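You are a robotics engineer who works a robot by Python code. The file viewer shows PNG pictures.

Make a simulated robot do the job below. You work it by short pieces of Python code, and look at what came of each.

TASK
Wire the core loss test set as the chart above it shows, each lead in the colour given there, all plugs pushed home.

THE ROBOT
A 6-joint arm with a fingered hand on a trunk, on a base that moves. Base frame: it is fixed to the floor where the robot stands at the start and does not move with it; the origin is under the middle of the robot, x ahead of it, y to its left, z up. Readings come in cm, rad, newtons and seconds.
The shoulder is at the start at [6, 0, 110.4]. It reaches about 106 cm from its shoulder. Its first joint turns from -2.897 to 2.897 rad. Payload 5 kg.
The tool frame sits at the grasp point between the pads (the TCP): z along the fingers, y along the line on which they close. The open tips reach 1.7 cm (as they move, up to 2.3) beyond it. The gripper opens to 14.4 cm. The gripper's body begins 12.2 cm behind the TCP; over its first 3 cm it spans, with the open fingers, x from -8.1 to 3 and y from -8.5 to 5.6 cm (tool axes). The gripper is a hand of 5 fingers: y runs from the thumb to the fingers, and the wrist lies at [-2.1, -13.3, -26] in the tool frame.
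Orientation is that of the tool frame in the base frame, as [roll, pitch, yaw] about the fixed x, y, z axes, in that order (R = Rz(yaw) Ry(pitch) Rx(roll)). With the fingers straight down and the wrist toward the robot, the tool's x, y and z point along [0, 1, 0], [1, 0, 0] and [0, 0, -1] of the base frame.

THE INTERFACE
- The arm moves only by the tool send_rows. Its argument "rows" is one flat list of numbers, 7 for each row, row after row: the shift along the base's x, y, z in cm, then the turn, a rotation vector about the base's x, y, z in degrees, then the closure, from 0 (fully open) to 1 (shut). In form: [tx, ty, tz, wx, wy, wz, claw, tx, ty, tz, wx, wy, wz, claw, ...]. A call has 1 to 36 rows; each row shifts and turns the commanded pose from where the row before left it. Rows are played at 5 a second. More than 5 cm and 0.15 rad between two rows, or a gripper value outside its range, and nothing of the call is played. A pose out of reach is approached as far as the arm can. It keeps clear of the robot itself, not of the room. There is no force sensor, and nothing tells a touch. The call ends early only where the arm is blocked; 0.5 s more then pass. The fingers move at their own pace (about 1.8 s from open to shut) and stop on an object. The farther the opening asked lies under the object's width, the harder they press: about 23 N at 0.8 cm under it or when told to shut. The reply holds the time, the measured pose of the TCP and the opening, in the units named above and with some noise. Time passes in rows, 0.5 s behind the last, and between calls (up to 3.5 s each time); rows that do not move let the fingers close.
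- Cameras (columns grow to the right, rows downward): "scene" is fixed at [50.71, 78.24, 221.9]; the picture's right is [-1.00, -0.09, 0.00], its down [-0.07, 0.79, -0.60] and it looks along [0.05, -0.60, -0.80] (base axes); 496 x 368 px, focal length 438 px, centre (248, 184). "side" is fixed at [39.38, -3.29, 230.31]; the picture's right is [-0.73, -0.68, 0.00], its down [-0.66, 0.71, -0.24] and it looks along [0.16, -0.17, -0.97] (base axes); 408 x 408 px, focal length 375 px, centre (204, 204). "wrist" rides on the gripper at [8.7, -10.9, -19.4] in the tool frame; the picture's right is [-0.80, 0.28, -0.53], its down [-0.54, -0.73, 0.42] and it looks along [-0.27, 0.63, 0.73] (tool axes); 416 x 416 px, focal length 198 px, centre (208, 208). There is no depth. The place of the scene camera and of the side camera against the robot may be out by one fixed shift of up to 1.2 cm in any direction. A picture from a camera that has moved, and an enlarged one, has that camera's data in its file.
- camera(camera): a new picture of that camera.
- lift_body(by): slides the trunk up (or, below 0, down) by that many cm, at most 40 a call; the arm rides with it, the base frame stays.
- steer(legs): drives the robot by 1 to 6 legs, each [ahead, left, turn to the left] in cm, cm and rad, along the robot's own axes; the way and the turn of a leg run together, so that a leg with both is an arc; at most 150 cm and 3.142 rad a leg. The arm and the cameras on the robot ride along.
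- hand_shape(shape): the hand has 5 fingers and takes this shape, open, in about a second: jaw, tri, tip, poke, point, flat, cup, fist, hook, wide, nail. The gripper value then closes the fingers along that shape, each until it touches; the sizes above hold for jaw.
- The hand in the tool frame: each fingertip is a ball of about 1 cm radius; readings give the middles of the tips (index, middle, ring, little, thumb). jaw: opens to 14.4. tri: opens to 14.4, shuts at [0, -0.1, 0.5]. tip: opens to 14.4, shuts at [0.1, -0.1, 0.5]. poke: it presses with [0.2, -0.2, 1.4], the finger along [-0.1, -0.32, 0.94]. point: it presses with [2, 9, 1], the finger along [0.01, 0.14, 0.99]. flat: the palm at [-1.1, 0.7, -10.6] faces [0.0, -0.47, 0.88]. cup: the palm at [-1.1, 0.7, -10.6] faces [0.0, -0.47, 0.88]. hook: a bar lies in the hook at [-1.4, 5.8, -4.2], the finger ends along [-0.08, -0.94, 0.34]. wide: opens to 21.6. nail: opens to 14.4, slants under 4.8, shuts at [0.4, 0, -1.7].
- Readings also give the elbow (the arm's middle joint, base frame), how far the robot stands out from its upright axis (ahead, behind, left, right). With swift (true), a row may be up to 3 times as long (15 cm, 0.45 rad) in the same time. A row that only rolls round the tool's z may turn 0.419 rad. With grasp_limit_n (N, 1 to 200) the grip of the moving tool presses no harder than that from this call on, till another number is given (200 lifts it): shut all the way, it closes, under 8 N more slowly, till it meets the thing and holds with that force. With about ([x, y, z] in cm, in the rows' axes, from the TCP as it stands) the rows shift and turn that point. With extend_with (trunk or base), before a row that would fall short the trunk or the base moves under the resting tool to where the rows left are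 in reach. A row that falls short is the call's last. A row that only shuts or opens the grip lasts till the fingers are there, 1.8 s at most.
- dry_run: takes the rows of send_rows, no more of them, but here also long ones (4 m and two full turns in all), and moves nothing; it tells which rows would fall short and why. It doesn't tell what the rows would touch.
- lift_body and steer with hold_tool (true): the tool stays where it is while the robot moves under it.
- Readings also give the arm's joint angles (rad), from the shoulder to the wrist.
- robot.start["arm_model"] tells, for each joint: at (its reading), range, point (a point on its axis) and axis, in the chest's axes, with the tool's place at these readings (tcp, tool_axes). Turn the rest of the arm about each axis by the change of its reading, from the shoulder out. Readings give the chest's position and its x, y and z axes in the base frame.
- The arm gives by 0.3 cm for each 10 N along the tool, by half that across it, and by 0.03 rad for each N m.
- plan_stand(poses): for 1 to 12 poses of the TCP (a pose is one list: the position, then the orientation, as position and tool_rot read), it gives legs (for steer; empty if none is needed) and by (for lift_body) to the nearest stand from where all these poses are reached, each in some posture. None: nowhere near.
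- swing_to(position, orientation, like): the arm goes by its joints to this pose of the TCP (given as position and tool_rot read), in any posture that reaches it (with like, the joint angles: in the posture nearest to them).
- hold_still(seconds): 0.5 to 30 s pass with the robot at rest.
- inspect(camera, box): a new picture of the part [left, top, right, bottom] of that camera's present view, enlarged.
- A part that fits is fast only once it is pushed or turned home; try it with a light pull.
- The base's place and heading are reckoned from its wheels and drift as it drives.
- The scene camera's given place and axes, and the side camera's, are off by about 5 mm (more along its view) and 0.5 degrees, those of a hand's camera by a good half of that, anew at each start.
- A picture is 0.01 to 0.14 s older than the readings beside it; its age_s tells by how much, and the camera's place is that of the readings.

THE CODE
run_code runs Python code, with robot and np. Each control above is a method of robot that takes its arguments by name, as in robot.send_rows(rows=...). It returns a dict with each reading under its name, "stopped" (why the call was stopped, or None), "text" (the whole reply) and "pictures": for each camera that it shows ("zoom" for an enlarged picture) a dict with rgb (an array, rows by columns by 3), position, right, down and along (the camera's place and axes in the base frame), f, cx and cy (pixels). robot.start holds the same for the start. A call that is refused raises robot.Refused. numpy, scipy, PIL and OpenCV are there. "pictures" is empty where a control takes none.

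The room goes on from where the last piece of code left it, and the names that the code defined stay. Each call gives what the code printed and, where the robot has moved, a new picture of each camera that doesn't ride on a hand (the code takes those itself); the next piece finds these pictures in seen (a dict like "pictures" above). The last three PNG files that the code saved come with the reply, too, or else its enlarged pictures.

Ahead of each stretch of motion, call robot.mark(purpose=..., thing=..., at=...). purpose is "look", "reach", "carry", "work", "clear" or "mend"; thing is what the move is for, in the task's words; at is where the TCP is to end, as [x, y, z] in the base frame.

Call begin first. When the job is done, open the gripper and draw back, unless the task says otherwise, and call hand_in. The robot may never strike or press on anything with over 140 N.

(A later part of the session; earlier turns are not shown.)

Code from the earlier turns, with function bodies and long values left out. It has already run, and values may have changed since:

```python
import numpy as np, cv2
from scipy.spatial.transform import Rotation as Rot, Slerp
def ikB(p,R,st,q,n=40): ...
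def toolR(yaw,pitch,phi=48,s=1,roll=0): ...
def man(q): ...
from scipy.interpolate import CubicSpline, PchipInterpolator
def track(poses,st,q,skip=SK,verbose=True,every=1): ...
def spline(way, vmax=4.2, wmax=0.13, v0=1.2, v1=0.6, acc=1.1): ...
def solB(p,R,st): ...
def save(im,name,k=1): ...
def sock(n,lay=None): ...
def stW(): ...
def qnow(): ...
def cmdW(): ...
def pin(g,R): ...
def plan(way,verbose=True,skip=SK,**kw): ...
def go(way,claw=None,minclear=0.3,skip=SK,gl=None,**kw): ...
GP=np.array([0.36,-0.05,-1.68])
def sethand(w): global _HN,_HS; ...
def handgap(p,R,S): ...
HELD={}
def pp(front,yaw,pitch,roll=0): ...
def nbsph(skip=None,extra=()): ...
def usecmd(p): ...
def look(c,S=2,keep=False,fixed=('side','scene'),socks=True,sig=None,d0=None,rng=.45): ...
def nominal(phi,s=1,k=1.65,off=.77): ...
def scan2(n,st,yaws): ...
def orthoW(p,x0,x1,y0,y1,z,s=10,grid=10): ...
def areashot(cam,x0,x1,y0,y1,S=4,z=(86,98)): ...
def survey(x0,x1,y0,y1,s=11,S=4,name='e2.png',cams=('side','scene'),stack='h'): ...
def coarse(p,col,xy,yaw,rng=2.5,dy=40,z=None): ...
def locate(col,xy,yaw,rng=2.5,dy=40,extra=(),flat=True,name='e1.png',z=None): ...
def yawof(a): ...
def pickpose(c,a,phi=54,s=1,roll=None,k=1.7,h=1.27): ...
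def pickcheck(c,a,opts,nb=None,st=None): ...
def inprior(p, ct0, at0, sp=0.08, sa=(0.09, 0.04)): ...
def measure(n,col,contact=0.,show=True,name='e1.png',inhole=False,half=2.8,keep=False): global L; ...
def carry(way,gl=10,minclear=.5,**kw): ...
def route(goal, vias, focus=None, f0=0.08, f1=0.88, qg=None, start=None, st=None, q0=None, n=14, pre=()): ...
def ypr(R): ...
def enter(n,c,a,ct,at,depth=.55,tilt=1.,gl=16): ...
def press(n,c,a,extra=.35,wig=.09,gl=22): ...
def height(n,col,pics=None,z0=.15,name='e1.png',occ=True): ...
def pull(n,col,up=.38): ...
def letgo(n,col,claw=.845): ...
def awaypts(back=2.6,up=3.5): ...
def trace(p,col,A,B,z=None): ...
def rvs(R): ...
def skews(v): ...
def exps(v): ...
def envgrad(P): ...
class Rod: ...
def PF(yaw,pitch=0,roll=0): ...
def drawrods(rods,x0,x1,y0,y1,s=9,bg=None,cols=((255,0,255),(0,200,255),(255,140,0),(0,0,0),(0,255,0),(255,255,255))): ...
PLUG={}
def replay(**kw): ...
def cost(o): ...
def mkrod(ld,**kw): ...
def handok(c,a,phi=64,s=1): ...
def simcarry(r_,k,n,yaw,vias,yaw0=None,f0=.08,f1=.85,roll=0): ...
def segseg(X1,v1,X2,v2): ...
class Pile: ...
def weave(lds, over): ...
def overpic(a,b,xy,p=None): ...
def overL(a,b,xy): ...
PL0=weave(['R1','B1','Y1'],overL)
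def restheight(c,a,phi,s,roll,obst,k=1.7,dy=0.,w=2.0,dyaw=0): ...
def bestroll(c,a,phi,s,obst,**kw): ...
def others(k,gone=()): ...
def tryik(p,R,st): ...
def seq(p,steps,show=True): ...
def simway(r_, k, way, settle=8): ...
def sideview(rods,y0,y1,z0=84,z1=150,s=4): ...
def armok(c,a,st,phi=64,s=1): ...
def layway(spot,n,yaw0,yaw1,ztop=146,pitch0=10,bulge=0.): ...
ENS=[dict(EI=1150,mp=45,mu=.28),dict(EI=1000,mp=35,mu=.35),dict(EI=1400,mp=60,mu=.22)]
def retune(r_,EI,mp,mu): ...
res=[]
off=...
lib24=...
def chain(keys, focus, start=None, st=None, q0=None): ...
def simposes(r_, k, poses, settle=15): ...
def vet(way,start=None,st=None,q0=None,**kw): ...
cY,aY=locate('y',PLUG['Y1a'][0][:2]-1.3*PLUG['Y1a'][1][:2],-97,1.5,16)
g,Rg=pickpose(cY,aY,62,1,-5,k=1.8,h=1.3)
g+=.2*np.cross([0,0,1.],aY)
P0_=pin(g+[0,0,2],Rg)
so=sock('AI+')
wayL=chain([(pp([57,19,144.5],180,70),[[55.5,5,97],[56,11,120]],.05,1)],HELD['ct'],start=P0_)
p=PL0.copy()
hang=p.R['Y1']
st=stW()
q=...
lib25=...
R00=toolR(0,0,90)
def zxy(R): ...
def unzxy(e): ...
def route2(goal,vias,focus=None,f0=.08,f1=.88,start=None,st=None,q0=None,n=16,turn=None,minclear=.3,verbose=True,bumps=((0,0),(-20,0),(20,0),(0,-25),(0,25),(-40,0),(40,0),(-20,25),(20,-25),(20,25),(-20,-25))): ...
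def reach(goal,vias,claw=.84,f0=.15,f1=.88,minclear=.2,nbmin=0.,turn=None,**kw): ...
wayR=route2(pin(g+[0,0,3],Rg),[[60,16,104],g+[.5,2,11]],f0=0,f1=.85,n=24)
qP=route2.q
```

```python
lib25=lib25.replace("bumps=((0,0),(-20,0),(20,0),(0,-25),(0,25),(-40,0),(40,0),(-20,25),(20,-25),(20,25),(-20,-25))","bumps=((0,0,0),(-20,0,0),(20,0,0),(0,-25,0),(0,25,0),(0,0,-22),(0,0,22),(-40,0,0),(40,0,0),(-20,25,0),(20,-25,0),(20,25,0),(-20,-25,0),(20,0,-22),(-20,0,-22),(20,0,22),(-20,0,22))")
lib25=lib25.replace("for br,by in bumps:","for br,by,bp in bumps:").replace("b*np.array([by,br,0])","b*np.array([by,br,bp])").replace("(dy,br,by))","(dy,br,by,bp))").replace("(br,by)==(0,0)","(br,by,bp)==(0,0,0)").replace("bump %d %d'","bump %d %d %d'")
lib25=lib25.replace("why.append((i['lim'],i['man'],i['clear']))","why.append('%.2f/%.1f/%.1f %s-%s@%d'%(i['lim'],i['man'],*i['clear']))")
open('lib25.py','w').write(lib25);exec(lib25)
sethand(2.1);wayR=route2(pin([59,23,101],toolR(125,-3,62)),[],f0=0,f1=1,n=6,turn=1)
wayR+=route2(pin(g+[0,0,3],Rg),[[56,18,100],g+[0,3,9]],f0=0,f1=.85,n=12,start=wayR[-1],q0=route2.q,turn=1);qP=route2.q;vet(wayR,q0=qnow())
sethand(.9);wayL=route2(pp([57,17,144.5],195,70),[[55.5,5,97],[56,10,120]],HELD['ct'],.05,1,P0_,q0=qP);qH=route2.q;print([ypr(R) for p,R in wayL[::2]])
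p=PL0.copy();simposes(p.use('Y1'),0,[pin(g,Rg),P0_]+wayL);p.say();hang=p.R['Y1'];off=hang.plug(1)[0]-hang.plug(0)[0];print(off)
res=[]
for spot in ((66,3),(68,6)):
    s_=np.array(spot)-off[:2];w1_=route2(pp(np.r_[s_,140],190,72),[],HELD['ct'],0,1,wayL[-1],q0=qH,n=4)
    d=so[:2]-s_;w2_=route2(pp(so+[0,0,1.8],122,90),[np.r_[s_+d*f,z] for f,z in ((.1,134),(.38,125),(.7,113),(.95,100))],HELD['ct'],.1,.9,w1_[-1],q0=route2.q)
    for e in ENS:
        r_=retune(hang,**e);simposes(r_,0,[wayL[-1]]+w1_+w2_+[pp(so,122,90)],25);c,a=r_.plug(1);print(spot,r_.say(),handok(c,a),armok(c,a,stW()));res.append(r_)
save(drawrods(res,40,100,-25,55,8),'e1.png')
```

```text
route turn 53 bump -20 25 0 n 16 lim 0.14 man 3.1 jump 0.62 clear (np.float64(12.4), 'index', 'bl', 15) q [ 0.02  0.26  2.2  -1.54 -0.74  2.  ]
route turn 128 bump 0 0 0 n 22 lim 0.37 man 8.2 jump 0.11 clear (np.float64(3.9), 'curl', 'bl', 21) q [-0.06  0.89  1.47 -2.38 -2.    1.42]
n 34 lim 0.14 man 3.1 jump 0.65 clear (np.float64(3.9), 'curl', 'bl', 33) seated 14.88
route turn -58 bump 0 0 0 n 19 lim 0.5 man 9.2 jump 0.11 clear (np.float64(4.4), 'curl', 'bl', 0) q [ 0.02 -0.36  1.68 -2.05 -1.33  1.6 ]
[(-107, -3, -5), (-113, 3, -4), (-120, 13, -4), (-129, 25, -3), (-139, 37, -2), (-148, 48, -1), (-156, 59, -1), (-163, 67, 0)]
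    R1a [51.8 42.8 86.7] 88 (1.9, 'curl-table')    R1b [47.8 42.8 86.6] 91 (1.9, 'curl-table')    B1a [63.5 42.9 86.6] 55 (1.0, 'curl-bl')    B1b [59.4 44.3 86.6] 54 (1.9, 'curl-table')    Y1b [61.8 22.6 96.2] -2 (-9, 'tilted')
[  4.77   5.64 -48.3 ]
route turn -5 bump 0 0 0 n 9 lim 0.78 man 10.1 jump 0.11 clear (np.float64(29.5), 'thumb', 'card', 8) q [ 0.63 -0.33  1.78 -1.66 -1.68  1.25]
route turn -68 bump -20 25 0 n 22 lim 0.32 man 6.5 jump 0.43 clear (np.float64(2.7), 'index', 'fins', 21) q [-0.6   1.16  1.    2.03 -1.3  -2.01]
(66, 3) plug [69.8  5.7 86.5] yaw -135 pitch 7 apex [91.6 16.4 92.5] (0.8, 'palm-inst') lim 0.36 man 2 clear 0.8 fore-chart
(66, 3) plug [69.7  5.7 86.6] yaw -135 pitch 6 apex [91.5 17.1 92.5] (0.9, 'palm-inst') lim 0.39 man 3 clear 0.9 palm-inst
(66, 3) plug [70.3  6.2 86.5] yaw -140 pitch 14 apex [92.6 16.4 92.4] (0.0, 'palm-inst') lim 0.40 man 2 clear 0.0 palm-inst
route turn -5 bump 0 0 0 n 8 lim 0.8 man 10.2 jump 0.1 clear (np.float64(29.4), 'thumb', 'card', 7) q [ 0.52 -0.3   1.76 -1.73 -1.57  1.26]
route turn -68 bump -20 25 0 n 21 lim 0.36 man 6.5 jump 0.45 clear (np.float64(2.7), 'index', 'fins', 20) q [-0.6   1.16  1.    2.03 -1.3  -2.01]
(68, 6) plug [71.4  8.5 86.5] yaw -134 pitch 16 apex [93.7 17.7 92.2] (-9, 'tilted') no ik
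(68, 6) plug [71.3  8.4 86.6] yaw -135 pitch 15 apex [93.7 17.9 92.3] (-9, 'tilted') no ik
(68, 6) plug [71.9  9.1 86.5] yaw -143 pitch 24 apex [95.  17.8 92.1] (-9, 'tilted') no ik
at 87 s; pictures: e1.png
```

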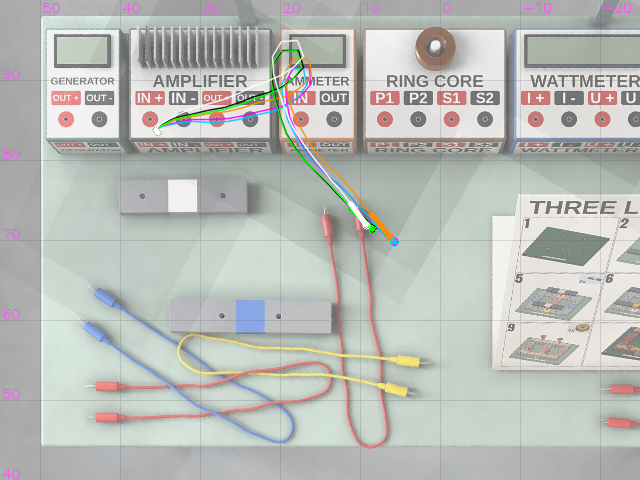

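```python
import ast
SRC={}
for i in range(1,26):
    try: s=open('lib%d.py'%i).read()
    except: continue
    try:
        t=ast.parse(s)
        for nd in t.body:
            if isinstance(nd,(ast.FunctionDef,ast.ClassDef)): SRC[nd.name]=(i,ast.get_source_segment(s,nd))
    except Exception as e: print(i,e)
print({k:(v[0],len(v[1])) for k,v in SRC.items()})
def src(*ns):
    for n in ns: print(SRC[n][1] if n in SRC else '?? '+n)
src('mark','play','go','carry','reach','shifted','cmdW','meas','stW','qnow','OW')
```

```text
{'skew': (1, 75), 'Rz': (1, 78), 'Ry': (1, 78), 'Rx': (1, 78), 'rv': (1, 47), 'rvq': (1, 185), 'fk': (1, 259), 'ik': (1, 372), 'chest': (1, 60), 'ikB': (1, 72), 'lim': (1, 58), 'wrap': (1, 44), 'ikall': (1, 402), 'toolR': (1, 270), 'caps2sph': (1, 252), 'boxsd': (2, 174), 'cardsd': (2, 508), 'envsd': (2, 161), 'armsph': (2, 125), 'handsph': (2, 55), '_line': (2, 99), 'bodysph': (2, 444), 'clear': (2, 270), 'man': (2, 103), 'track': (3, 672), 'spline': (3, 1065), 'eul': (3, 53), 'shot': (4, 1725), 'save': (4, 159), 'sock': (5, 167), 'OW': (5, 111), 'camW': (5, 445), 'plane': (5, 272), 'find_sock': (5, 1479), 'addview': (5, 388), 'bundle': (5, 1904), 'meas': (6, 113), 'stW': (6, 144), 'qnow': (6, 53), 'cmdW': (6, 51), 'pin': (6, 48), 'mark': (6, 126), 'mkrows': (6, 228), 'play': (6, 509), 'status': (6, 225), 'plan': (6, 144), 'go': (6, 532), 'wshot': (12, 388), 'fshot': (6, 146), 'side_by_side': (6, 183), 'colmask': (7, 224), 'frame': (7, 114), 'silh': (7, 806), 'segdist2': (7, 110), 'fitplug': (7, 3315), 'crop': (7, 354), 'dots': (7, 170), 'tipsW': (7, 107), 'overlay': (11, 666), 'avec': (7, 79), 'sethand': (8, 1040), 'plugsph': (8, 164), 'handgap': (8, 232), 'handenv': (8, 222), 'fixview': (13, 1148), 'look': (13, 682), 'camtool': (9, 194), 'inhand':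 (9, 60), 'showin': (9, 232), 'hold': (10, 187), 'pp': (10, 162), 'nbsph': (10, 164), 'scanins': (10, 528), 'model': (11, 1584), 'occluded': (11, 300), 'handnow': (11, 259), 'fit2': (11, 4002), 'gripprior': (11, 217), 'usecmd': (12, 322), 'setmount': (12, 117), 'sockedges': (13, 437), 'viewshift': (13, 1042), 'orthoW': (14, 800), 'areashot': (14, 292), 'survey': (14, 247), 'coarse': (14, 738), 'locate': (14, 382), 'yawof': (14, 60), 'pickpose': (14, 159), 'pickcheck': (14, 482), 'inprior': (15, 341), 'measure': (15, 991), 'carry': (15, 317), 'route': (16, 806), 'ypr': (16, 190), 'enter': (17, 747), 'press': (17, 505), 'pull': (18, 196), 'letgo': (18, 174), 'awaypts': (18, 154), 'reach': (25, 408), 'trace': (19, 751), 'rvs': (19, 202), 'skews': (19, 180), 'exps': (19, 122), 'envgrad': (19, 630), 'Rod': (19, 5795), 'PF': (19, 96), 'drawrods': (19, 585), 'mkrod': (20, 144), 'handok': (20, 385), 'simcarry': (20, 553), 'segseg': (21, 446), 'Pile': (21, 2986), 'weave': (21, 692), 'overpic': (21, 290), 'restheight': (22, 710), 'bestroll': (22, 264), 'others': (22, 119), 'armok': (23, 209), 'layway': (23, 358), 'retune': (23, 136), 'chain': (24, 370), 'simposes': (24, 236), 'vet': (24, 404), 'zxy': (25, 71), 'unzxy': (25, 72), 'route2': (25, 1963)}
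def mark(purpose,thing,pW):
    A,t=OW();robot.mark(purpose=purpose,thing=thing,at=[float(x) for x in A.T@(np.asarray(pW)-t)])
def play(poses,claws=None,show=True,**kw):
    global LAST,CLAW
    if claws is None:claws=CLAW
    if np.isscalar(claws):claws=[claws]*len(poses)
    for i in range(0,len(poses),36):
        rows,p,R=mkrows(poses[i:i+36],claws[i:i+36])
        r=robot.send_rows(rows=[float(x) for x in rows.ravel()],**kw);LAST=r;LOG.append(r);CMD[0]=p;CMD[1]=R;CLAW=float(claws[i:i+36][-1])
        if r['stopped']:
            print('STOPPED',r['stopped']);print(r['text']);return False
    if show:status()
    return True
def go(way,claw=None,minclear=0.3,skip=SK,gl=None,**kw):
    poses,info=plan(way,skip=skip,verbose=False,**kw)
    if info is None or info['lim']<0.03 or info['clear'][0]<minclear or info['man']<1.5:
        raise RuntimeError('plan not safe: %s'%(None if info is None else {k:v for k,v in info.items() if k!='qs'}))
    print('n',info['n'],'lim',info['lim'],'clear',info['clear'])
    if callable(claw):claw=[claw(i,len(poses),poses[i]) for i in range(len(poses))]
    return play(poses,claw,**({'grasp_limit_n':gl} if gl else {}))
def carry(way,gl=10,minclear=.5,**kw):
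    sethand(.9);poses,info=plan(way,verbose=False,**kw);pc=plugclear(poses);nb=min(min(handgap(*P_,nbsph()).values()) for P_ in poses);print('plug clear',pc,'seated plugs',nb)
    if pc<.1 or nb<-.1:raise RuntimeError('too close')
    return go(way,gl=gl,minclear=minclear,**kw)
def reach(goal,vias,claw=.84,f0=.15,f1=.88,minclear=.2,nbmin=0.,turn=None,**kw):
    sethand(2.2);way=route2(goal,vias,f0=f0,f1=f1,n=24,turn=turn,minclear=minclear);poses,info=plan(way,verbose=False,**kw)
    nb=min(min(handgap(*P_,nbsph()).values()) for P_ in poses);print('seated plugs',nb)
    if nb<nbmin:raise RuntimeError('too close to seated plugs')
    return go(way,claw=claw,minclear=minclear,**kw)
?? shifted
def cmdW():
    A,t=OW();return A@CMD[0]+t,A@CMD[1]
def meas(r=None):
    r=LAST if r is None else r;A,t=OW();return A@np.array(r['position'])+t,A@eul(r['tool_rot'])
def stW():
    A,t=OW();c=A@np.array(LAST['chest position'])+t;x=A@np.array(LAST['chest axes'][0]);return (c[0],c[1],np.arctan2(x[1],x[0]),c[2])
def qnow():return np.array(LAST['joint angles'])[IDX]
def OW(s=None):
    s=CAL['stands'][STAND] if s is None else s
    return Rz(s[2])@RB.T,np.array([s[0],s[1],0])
at 87 s; pictures: none, as the robot has not moved
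```

```python
src('enter','press','pull','letgo','awaypts','upright','measure','height','showin','inhand')
```

```text
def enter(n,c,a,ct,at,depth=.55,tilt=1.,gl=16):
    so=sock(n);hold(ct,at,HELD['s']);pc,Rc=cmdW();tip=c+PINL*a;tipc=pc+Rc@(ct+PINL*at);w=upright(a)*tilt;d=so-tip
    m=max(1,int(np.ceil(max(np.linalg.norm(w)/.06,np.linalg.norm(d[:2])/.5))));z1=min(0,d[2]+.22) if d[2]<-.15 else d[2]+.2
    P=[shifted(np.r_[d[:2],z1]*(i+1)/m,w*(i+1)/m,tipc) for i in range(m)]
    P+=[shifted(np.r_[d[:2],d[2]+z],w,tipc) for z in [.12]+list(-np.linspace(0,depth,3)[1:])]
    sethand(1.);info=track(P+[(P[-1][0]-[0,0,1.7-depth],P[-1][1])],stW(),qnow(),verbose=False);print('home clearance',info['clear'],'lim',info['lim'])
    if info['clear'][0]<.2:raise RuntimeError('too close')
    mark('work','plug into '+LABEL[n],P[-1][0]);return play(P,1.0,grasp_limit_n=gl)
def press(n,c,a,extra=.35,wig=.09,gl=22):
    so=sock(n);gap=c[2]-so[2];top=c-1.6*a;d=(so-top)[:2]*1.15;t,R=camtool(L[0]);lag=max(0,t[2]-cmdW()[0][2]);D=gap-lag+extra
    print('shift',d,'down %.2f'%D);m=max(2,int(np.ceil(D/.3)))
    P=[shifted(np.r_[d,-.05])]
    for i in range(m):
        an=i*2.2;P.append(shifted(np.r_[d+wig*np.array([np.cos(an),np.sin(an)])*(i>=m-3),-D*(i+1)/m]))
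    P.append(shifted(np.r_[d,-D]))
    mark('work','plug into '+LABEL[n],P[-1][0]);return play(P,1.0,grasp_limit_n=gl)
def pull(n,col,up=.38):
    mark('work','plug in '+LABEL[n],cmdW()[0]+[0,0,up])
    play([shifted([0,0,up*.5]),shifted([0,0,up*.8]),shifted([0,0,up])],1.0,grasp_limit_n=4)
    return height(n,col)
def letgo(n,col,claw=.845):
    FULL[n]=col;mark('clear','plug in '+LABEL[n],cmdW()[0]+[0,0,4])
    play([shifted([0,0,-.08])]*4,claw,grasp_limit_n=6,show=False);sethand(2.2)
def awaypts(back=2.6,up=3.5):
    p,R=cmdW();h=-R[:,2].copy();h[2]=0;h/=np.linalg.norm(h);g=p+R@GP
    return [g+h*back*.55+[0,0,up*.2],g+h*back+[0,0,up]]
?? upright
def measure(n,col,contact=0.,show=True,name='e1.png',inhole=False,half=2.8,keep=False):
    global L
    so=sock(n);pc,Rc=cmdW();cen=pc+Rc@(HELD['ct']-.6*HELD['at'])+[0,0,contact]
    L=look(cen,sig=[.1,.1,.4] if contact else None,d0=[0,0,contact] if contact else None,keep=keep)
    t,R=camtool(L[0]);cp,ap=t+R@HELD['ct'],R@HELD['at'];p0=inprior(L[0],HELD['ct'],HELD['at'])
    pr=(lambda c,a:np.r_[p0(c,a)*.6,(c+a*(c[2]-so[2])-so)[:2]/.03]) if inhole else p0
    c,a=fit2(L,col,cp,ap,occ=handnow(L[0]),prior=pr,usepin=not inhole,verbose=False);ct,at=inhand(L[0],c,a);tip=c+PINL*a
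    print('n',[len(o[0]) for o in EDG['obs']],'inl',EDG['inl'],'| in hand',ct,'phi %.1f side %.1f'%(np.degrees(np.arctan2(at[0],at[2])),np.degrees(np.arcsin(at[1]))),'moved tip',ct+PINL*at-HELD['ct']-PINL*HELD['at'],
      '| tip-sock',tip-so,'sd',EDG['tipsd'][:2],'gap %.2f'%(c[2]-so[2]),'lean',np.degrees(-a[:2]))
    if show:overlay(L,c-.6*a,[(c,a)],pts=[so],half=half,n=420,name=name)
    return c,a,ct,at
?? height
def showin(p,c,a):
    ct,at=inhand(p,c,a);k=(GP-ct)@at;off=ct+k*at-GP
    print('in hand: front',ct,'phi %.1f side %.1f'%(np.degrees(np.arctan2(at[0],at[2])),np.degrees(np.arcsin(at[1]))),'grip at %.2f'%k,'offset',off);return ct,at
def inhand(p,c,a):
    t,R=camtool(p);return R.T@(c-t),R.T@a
at 87 s; pictures: none, as the robot has not moved
```

```python
src('wshot','fshot','shot','look','fixview','addview','bundle','camW','camtool','setmount','proj','ray','tri','onz')
```

```text
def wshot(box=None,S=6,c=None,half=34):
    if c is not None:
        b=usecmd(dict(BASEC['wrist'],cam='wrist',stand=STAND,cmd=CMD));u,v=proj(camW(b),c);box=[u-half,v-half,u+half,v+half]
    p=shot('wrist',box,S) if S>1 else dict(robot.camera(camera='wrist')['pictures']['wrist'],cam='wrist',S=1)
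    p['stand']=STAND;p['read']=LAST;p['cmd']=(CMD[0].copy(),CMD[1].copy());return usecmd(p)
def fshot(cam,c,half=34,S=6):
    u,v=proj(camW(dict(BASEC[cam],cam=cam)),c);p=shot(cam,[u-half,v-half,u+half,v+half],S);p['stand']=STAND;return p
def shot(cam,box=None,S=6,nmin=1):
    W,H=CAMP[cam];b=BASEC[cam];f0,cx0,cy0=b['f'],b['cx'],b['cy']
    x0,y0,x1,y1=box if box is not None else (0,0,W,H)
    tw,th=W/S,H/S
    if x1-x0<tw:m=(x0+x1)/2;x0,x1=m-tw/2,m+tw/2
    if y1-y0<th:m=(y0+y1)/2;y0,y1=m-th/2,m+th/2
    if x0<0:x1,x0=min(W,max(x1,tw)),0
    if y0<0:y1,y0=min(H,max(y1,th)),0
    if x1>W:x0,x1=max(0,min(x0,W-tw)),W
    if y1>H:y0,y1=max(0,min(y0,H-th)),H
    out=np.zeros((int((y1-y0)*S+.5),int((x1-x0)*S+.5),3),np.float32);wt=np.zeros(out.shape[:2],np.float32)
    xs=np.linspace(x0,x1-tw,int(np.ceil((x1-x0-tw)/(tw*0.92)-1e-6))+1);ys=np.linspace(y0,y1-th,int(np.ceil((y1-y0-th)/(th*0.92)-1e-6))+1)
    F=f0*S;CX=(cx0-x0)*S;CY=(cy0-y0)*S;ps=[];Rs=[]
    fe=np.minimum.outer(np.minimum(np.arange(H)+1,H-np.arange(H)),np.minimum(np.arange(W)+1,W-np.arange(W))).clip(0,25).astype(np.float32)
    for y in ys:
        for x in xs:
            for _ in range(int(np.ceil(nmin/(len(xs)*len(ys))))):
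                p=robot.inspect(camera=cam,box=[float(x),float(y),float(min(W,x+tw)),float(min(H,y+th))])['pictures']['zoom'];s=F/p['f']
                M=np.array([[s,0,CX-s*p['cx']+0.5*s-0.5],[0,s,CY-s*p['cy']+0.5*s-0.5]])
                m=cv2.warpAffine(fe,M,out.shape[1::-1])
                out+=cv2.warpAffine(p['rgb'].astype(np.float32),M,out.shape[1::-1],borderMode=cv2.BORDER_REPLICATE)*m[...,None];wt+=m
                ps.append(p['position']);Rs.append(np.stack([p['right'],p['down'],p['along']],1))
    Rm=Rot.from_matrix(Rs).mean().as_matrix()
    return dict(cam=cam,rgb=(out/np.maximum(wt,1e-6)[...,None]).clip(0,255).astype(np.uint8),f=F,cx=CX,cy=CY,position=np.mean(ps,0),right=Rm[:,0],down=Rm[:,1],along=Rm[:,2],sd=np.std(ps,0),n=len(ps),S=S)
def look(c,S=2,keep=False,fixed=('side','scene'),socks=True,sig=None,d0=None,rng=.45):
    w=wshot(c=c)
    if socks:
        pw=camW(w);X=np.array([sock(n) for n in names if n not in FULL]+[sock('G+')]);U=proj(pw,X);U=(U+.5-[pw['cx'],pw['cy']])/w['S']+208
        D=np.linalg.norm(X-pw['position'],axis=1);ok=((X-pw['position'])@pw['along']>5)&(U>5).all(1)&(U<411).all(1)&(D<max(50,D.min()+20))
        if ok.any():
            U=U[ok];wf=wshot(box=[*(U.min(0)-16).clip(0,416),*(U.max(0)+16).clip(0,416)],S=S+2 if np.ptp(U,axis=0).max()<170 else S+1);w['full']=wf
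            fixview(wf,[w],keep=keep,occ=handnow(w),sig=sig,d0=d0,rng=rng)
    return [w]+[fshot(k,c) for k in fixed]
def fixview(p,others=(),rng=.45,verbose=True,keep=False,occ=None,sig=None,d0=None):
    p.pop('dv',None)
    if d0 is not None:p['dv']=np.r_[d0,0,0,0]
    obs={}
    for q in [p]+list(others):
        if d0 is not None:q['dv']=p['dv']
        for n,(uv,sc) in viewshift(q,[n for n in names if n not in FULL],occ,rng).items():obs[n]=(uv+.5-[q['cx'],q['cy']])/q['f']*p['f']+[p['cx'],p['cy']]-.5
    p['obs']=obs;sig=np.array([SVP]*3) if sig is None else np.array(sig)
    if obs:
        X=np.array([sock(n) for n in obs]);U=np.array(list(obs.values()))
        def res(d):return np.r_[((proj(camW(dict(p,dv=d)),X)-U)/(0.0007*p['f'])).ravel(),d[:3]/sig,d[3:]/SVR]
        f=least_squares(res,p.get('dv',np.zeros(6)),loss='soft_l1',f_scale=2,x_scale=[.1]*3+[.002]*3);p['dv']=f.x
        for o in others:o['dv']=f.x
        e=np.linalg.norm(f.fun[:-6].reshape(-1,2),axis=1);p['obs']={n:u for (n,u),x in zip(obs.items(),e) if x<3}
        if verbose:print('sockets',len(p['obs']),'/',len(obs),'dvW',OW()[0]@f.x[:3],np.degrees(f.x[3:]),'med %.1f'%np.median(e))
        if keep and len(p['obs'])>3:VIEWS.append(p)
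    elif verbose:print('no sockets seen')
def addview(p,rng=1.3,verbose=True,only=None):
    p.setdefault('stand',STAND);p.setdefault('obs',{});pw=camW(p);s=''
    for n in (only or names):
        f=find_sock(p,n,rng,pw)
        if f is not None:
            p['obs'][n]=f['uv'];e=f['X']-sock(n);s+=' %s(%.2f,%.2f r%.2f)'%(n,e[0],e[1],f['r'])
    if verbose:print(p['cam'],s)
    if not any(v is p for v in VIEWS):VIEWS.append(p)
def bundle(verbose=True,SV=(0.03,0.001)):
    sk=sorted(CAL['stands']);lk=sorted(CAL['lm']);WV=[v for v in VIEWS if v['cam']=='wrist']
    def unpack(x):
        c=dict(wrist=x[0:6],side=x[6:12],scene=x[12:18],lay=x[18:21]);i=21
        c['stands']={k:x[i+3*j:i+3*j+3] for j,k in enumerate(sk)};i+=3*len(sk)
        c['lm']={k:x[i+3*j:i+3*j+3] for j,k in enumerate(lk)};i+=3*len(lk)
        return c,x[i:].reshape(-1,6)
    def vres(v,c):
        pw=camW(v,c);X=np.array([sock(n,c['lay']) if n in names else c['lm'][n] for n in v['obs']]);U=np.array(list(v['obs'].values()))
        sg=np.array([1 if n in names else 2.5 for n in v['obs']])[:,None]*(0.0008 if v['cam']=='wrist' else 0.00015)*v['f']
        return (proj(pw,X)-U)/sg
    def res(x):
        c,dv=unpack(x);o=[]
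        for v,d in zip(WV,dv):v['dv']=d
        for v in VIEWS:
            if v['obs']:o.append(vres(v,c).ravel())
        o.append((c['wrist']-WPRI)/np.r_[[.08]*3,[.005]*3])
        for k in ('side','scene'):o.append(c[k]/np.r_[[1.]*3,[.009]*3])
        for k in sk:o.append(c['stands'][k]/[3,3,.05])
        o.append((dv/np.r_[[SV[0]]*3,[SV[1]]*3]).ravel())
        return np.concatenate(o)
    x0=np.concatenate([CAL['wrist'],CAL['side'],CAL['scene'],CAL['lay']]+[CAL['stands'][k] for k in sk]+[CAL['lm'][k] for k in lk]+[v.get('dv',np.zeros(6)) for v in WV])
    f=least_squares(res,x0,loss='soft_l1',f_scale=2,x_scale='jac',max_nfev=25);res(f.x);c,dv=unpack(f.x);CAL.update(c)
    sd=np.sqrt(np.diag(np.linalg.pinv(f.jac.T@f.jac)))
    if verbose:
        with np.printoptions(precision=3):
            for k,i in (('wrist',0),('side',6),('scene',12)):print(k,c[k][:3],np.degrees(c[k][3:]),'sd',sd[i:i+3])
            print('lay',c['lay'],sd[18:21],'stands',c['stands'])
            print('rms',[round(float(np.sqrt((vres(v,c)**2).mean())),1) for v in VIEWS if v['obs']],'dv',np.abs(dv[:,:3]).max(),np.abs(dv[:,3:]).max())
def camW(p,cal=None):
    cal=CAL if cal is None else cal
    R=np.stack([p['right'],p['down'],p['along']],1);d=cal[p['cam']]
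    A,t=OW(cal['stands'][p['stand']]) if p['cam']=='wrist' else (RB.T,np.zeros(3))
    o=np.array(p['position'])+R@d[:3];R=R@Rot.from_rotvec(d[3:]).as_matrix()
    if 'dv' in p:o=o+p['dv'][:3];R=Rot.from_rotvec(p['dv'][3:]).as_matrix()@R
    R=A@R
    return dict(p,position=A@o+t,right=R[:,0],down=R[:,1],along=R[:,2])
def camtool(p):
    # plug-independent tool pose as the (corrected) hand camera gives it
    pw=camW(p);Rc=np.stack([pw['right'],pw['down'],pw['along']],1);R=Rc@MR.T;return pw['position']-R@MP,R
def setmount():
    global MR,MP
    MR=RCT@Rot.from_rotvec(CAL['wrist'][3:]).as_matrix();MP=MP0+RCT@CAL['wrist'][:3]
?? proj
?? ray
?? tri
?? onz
at 87 s; pictures: none, as the robot has not moved
```

```python
src('plan','vet','tryik','solB','pin','pp','hold','nominal','sethand','pickpose','pickcheck','bestroll','restheight','handok','armok','route2','ypr','avec','yawof')
```

```text
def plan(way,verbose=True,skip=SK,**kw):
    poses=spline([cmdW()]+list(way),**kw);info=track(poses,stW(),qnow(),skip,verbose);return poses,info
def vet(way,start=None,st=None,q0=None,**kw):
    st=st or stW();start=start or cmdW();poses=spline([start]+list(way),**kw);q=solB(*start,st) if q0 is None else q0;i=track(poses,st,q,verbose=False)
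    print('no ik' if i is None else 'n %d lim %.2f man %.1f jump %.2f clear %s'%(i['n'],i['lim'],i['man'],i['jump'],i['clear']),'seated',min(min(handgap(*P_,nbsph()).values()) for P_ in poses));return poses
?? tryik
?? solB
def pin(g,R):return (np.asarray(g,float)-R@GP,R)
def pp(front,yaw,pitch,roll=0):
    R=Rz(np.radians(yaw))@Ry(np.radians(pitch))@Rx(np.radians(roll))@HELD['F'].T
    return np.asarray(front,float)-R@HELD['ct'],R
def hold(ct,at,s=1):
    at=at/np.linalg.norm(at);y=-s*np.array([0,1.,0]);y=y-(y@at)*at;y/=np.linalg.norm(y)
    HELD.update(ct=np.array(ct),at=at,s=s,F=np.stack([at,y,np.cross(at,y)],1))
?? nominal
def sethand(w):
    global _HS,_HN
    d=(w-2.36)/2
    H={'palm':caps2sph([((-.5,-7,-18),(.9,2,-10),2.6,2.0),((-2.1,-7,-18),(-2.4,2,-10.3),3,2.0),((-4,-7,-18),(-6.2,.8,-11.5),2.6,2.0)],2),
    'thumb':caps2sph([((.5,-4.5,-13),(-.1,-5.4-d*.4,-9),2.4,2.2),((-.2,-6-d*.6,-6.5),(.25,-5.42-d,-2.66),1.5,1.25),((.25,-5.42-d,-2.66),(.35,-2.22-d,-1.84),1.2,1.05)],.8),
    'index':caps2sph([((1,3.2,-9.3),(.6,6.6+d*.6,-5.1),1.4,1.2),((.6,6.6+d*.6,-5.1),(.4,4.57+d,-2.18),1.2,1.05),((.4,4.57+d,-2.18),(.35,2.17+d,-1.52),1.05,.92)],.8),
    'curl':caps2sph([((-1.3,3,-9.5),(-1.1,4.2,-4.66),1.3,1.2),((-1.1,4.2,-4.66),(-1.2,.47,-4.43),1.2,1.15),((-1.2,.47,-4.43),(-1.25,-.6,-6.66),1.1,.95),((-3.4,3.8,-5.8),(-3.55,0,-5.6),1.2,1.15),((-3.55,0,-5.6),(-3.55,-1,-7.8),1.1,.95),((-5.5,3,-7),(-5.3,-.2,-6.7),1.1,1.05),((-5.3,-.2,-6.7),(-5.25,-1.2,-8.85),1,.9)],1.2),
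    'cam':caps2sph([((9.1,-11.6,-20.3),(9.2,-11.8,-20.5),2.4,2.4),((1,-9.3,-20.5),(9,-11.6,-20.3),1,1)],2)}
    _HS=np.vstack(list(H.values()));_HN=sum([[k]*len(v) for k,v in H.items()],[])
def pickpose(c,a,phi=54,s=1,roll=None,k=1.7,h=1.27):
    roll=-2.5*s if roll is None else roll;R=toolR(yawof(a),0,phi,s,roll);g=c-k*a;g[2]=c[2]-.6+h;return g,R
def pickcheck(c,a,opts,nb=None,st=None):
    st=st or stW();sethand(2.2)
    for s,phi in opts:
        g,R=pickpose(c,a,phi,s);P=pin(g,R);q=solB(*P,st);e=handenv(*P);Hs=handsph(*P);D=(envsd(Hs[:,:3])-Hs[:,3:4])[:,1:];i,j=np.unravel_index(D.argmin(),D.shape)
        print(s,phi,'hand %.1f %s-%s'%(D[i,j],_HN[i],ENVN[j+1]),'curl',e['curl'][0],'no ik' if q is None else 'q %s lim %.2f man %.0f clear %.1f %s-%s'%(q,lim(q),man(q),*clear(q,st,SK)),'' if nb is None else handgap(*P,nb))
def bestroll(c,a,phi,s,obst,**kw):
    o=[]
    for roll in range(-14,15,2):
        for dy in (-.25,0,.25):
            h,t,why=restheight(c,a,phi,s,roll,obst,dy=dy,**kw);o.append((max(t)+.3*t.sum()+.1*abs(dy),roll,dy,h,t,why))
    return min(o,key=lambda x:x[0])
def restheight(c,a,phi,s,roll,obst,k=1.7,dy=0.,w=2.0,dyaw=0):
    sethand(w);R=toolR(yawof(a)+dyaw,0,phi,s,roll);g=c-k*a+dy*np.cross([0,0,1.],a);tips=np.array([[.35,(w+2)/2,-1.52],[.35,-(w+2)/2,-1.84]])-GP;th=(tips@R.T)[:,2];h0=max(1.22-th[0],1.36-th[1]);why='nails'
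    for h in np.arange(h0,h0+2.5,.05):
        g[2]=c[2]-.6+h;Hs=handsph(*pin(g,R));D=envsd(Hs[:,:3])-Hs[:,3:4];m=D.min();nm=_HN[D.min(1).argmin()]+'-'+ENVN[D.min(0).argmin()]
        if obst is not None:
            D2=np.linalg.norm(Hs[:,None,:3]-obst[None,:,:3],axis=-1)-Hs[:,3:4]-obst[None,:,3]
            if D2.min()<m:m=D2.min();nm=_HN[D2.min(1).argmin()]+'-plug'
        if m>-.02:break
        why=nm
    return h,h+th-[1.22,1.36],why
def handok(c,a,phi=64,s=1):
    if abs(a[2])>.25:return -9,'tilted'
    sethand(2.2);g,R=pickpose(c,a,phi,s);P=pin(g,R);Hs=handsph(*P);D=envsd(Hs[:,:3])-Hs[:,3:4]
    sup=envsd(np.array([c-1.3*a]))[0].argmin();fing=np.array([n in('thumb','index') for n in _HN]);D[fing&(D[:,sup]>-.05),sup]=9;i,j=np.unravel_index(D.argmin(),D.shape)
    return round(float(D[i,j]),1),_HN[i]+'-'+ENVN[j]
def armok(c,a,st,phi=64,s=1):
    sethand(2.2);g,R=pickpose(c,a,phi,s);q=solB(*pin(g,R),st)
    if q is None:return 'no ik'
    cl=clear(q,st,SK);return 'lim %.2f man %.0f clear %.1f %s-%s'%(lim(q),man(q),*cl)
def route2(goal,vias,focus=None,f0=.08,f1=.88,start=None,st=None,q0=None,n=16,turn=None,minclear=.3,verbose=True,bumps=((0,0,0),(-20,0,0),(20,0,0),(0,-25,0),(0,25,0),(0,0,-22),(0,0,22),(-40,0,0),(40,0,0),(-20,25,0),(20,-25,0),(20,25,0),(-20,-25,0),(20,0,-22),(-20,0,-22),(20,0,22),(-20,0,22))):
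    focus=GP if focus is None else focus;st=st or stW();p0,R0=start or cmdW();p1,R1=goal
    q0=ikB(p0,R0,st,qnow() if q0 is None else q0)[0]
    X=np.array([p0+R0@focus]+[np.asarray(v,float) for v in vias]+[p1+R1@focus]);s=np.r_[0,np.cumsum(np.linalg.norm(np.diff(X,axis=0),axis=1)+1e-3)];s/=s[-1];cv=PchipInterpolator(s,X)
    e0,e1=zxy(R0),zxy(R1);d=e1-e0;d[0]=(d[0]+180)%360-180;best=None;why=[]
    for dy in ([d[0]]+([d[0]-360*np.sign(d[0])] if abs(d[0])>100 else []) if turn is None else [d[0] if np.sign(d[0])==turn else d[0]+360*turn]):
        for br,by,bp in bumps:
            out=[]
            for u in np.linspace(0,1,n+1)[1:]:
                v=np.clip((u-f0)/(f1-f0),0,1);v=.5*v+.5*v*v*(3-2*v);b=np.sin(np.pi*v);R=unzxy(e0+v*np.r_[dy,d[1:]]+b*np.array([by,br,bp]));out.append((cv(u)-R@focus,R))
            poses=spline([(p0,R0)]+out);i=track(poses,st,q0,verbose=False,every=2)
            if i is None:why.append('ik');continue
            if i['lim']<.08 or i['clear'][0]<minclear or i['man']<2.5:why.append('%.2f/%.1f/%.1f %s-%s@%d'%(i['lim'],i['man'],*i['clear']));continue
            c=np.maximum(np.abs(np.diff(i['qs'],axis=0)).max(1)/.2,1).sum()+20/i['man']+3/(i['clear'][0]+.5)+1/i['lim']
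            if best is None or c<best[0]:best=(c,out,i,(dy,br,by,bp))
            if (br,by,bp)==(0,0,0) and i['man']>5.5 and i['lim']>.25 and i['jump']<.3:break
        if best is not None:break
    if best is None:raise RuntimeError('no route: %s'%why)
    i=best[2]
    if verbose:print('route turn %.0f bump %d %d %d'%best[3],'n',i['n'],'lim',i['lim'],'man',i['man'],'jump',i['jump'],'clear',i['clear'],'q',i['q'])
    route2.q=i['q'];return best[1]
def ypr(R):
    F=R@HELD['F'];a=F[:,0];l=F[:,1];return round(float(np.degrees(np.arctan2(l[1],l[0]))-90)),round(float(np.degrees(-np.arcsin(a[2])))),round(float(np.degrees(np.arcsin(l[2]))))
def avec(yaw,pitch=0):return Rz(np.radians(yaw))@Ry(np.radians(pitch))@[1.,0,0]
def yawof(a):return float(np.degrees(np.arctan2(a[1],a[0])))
at 87 s; pictures: none, as the robot has not moved
```

```python
src('Rod','PF','mkrod','simcarry')
```

```text
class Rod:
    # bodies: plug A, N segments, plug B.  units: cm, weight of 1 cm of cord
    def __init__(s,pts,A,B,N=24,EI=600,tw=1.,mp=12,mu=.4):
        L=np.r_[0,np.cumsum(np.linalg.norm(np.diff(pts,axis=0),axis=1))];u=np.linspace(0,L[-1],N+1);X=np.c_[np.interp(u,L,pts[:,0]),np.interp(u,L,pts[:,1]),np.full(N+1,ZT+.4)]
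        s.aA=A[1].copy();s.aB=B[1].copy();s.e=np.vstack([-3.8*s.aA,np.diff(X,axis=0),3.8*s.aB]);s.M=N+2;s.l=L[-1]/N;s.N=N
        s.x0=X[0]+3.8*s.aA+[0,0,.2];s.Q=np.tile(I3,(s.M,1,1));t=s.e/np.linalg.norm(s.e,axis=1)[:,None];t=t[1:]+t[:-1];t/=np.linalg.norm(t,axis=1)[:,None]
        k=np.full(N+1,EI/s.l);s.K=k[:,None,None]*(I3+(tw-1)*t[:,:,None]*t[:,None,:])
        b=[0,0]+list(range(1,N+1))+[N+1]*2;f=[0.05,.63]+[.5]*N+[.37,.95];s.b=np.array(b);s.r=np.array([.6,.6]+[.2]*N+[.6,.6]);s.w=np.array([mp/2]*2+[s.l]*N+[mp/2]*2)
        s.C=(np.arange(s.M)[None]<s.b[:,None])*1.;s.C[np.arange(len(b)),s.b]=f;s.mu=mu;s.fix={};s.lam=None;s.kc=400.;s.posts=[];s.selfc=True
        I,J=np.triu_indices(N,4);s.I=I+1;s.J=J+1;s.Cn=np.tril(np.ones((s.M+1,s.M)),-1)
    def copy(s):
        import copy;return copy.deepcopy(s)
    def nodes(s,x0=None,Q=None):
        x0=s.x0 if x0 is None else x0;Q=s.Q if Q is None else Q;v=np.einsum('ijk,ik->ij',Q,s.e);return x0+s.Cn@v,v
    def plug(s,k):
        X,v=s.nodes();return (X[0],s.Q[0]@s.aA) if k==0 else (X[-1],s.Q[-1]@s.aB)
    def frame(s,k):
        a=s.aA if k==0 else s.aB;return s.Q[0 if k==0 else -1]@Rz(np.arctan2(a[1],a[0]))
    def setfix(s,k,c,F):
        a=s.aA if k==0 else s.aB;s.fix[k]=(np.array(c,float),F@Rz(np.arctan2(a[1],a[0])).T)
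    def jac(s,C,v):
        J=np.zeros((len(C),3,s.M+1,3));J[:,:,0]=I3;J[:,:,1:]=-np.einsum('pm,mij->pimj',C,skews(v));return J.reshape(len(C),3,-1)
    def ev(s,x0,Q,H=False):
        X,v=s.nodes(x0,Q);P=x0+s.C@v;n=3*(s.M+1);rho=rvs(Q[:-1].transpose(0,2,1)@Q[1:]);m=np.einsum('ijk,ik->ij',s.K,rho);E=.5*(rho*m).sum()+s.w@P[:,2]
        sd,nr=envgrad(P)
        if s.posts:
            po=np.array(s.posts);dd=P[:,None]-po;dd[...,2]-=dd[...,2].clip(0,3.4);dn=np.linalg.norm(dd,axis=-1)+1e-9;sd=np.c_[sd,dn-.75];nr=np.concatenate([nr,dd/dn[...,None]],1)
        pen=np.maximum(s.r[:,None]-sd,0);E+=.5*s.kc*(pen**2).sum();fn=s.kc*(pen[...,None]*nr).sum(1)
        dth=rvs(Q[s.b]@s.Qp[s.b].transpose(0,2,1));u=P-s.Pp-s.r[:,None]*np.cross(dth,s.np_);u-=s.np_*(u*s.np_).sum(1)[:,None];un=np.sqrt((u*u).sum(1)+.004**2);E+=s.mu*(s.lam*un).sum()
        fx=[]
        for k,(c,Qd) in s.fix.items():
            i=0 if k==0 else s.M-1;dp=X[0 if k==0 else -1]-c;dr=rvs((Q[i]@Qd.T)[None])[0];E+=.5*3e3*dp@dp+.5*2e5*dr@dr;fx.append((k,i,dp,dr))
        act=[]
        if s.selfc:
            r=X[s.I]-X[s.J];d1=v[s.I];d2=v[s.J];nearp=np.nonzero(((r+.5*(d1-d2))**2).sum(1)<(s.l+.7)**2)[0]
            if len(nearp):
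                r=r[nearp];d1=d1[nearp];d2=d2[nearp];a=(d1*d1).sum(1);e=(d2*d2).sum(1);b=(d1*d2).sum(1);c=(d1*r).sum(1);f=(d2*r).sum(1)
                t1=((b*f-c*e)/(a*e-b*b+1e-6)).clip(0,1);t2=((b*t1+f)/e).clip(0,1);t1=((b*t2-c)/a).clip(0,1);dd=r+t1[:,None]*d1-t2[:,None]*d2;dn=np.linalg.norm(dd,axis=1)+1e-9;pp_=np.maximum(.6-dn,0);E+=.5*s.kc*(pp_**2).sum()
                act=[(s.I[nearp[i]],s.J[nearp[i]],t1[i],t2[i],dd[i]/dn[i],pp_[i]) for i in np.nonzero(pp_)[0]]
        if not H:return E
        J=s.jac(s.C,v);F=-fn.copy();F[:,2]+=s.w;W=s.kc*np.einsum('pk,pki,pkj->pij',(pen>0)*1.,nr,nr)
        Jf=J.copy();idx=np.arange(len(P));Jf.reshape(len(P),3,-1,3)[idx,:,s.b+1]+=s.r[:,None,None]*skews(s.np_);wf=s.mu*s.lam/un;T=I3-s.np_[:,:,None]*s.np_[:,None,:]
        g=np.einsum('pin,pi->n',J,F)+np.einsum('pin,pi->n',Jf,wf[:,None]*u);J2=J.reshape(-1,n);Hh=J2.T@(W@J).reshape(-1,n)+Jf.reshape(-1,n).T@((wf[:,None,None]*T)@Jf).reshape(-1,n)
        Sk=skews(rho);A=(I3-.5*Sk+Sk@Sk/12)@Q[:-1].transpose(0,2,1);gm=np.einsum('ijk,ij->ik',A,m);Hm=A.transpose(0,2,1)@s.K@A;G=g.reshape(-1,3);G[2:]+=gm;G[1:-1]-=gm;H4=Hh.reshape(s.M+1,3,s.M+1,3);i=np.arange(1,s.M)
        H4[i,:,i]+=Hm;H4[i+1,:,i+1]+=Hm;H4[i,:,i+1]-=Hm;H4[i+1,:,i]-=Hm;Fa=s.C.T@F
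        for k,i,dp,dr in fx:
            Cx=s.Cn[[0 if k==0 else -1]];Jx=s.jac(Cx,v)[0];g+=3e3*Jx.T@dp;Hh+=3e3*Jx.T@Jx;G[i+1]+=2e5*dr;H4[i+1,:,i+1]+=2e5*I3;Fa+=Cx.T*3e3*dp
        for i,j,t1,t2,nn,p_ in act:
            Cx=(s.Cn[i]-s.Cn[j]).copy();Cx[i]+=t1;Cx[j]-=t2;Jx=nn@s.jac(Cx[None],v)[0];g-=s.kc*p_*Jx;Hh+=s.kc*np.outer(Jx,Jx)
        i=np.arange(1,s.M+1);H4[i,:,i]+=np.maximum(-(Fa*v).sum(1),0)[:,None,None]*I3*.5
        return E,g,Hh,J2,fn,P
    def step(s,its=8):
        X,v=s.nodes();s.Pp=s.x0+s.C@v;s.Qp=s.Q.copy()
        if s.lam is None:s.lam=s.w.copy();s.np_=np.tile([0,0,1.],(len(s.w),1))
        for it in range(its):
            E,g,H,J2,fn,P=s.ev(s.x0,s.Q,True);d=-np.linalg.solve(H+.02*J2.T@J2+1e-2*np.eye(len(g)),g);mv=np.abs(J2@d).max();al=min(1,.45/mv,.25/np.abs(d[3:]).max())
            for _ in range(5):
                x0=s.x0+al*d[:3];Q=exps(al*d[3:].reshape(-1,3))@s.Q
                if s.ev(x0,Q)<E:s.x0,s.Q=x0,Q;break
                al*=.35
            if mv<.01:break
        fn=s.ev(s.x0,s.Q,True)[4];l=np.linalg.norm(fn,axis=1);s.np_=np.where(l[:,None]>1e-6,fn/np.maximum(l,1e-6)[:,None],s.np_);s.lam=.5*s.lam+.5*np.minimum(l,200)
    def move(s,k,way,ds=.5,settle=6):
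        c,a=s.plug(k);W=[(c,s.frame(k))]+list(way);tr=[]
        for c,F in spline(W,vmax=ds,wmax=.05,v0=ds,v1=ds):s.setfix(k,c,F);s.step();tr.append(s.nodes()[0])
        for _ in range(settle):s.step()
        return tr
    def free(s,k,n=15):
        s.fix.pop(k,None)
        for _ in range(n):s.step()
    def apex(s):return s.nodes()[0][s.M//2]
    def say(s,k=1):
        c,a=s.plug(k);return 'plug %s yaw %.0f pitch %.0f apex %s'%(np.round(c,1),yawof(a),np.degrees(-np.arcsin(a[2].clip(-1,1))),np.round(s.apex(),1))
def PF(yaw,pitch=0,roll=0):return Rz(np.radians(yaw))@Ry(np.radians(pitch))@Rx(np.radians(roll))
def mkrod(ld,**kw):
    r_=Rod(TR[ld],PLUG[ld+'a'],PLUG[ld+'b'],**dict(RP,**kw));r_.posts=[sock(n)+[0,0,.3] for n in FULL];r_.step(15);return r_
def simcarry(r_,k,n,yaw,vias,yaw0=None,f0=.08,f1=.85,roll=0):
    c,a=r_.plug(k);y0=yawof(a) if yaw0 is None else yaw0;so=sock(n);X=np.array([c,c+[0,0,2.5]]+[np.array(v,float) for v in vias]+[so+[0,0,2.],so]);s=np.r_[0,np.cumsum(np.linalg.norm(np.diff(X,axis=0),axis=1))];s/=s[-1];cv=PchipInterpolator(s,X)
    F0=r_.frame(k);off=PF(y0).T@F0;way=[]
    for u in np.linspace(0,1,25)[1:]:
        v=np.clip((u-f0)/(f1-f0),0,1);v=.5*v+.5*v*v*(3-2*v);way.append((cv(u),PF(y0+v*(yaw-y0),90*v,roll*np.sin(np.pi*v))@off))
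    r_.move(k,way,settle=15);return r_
at 87 s; pictures: none, as the robot has not moved
```

```python
src('Pile','weave','layway','retune','chain','simposes','drawrods','overpic','others','coarse','locate','survey','areashot')
```

```text
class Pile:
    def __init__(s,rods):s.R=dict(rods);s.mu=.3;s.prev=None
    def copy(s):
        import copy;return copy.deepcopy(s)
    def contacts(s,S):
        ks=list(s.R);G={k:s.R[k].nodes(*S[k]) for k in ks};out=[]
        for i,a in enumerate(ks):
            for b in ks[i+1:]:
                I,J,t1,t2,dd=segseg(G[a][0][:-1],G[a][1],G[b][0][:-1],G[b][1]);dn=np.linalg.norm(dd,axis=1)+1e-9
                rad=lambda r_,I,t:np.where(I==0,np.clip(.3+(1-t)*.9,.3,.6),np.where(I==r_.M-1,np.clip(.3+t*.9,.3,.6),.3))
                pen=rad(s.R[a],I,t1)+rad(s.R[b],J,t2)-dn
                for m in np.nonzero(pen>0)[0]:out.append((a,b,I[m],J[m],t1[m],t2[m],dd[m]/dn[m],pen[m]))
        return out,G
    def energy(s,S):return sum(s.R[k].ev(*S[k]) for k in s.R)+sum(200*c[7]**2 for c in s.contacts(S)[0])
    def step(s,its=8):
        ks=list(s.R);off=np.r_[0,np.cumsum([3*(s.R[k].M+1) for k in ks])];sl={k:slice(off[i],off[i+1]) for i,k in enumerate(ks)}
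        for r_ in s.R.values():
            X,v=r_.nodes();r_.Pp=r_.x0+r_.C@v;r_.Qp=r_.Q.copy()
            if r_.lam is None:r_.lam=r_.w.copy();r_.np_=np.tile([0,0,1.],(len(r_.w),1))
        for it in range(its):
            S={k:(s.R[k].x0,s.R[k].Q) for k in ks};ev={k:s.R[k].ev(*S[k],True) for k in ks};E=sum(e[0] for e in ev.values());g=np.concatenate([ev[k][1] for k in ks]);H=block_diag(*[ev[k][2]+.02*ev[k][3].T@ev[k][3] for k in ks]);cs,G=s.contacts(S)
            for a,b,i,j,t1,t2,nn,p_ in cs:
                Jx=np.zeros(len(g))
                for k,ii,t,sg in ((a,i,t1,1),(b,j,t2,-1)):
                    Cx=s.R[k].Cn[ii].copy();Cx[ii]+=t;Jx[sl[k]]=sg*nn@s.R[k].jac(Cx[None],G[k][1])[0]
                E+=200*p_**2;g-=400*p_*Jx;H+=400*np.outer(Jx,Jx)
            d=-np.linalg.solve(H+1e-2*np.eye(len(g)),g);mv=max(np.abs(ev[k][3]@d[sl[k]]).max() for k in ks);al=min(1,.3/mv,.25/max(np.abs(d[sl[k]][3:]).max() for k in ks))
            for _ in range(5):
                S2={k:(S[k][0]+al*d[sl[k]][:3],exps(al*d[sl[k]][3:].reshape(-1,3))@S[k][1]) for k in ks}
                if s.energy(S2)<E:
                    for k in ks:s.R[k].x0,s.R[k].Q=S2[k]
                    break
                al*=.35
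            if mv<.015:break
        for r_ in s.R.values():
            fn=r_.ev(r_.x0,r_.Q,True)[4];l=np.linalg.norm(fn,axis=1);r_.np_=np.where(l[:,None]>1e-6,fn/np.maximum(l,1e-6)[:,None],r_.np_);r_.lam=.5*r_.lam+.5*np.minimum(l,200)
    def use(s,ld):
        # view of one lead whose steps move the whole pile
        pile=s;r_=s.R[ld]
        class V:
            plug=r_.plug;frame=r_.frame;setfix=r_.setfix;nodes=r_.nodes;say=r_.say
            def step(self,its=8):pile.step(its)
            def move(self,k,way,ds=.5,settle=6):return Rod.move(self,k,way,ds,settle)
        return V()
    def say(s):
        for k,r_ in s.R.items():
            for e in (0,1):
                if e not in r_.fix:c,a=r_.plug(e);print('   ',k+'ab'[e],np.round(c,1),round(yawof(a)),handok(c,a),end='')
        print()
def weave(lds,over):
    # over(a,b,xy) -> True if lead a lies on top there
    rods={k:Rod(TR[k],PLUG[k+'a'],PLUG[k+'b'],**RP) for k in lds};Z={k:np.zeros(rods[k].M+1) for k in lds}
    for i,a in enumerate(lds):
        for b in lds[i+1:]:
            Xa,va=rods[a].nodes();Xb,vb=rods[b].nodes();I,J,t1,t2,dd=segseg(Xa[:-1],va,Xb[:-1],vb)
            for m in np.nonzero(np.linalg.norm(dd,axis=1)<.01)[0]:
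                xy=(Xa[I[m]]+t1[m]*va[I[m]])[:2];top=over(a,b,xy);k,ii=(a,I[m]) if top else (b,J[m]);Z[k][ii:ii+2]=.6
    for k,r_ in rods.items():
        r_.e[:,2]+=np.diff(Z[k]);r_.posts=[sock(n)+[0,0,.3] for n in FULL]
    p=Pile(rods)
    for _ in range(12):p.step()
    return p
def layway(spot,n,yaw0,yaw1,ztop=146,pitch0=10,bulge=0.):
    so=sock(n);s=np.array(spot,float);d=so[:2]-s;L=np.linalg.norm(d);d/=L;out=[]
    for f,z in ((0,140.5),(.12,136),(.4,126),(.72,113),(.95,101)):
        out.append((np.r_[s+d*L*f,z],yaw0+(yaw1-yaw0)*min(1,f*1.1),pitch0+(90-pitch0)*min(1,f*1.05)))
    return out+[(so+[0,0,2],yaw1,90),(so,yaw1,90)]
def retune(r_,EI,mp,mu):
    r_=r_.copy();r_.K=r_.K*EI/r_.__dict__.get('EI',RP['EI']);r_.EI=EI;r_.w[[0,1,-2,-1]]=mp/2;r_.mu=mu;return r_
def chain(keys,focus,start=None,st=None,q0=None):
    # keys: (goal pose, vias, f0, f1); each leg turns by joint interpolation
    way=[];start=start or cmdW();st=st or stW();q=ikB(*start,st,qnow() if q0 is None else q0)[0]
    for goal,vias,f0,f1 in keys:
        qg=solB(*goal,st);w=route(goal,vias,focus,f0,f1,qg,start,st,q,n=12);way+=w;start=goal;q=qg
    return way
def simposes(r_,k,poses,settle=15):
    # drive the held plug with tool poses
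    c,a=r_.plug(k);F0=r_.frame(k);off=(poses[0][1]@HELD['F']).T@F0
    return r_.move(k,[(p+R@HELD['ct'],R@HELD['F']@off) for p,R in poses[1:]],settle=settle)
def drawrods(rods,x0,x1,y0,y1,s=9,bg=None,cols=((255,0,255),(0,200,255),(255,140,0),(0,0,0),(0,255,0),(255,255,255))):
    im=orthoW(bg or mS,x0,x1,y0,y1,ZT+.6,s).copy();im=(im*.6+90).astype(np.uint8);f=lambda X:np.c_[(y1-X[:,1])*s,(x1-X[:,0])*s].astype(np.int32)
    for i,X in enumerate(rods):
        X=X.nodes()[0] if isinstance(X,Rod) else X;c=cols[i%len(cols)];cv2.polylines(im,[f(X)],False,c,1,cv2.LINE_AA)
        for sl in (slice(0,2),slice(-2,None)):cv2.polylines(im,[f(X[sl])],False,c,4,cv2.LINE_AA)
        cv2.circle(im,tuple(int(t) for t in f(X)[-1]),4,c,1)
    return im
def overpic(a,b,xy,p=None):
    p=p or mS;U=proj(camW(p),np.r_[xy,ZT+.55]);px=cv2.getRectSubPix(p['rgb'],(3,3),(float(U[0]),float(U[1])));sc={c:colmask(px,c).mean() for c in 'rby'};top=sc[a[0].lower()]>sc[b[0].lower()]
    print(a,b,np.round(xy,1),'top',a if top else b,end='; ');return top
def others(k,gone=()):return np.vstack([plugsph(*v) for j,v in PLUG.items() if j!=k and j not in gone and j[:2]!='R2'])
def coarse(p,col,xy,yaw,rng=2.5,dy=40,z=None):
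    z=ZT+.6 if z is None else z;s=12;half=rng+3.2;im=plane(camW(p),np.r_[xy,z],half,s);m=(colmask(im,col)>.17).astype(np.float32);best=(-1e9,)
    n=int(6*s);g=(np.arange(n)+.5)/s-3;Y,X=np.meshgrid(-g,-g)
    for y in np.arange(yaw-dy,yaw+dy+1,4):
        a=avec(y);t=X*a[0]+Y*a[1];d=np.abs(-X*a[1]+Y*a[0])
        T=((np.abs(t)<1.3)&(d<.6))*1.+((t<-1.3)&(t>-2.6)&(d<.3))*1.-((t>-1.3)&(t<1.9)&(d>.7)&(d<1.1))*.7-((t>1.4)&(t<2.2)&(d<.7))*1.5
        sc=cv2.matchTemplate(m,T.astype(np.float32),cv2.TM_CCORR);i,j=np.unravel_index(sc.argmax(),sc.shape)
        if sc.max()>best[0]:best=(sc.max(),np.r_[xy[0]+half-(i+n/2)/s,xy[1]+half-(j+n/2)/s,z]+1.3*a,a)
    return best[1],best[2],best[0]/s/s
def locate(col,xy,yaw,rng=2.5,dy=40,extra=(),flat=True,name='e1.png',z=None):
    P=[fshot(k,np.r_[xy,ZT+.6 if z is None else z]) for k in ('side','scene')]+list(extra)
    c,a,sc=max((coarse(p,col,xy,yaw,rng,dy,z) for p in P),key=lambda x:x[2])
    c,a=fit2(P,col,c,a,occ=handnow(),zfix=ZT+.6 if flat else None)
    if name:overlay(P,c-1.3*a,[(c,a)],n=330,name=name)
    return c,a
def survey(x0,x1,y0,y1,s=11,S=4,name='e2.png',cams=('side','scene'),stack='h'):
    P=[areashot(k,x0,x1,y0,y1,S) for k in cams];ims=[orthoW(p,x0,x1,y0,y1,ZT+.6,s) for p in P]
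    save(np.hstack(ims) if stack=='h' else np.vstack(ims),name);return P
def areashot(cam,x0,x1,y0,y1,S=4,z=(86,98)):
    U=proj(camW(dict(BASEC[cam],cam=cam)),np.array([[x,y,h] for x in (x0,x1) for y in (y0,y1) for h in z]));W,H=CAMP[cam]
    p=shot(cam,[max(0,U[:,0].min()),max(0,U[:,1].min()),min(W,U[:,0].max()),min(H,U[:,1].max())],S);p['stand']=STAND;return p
at 87 s; pictures: none, as the robot has not moved
```

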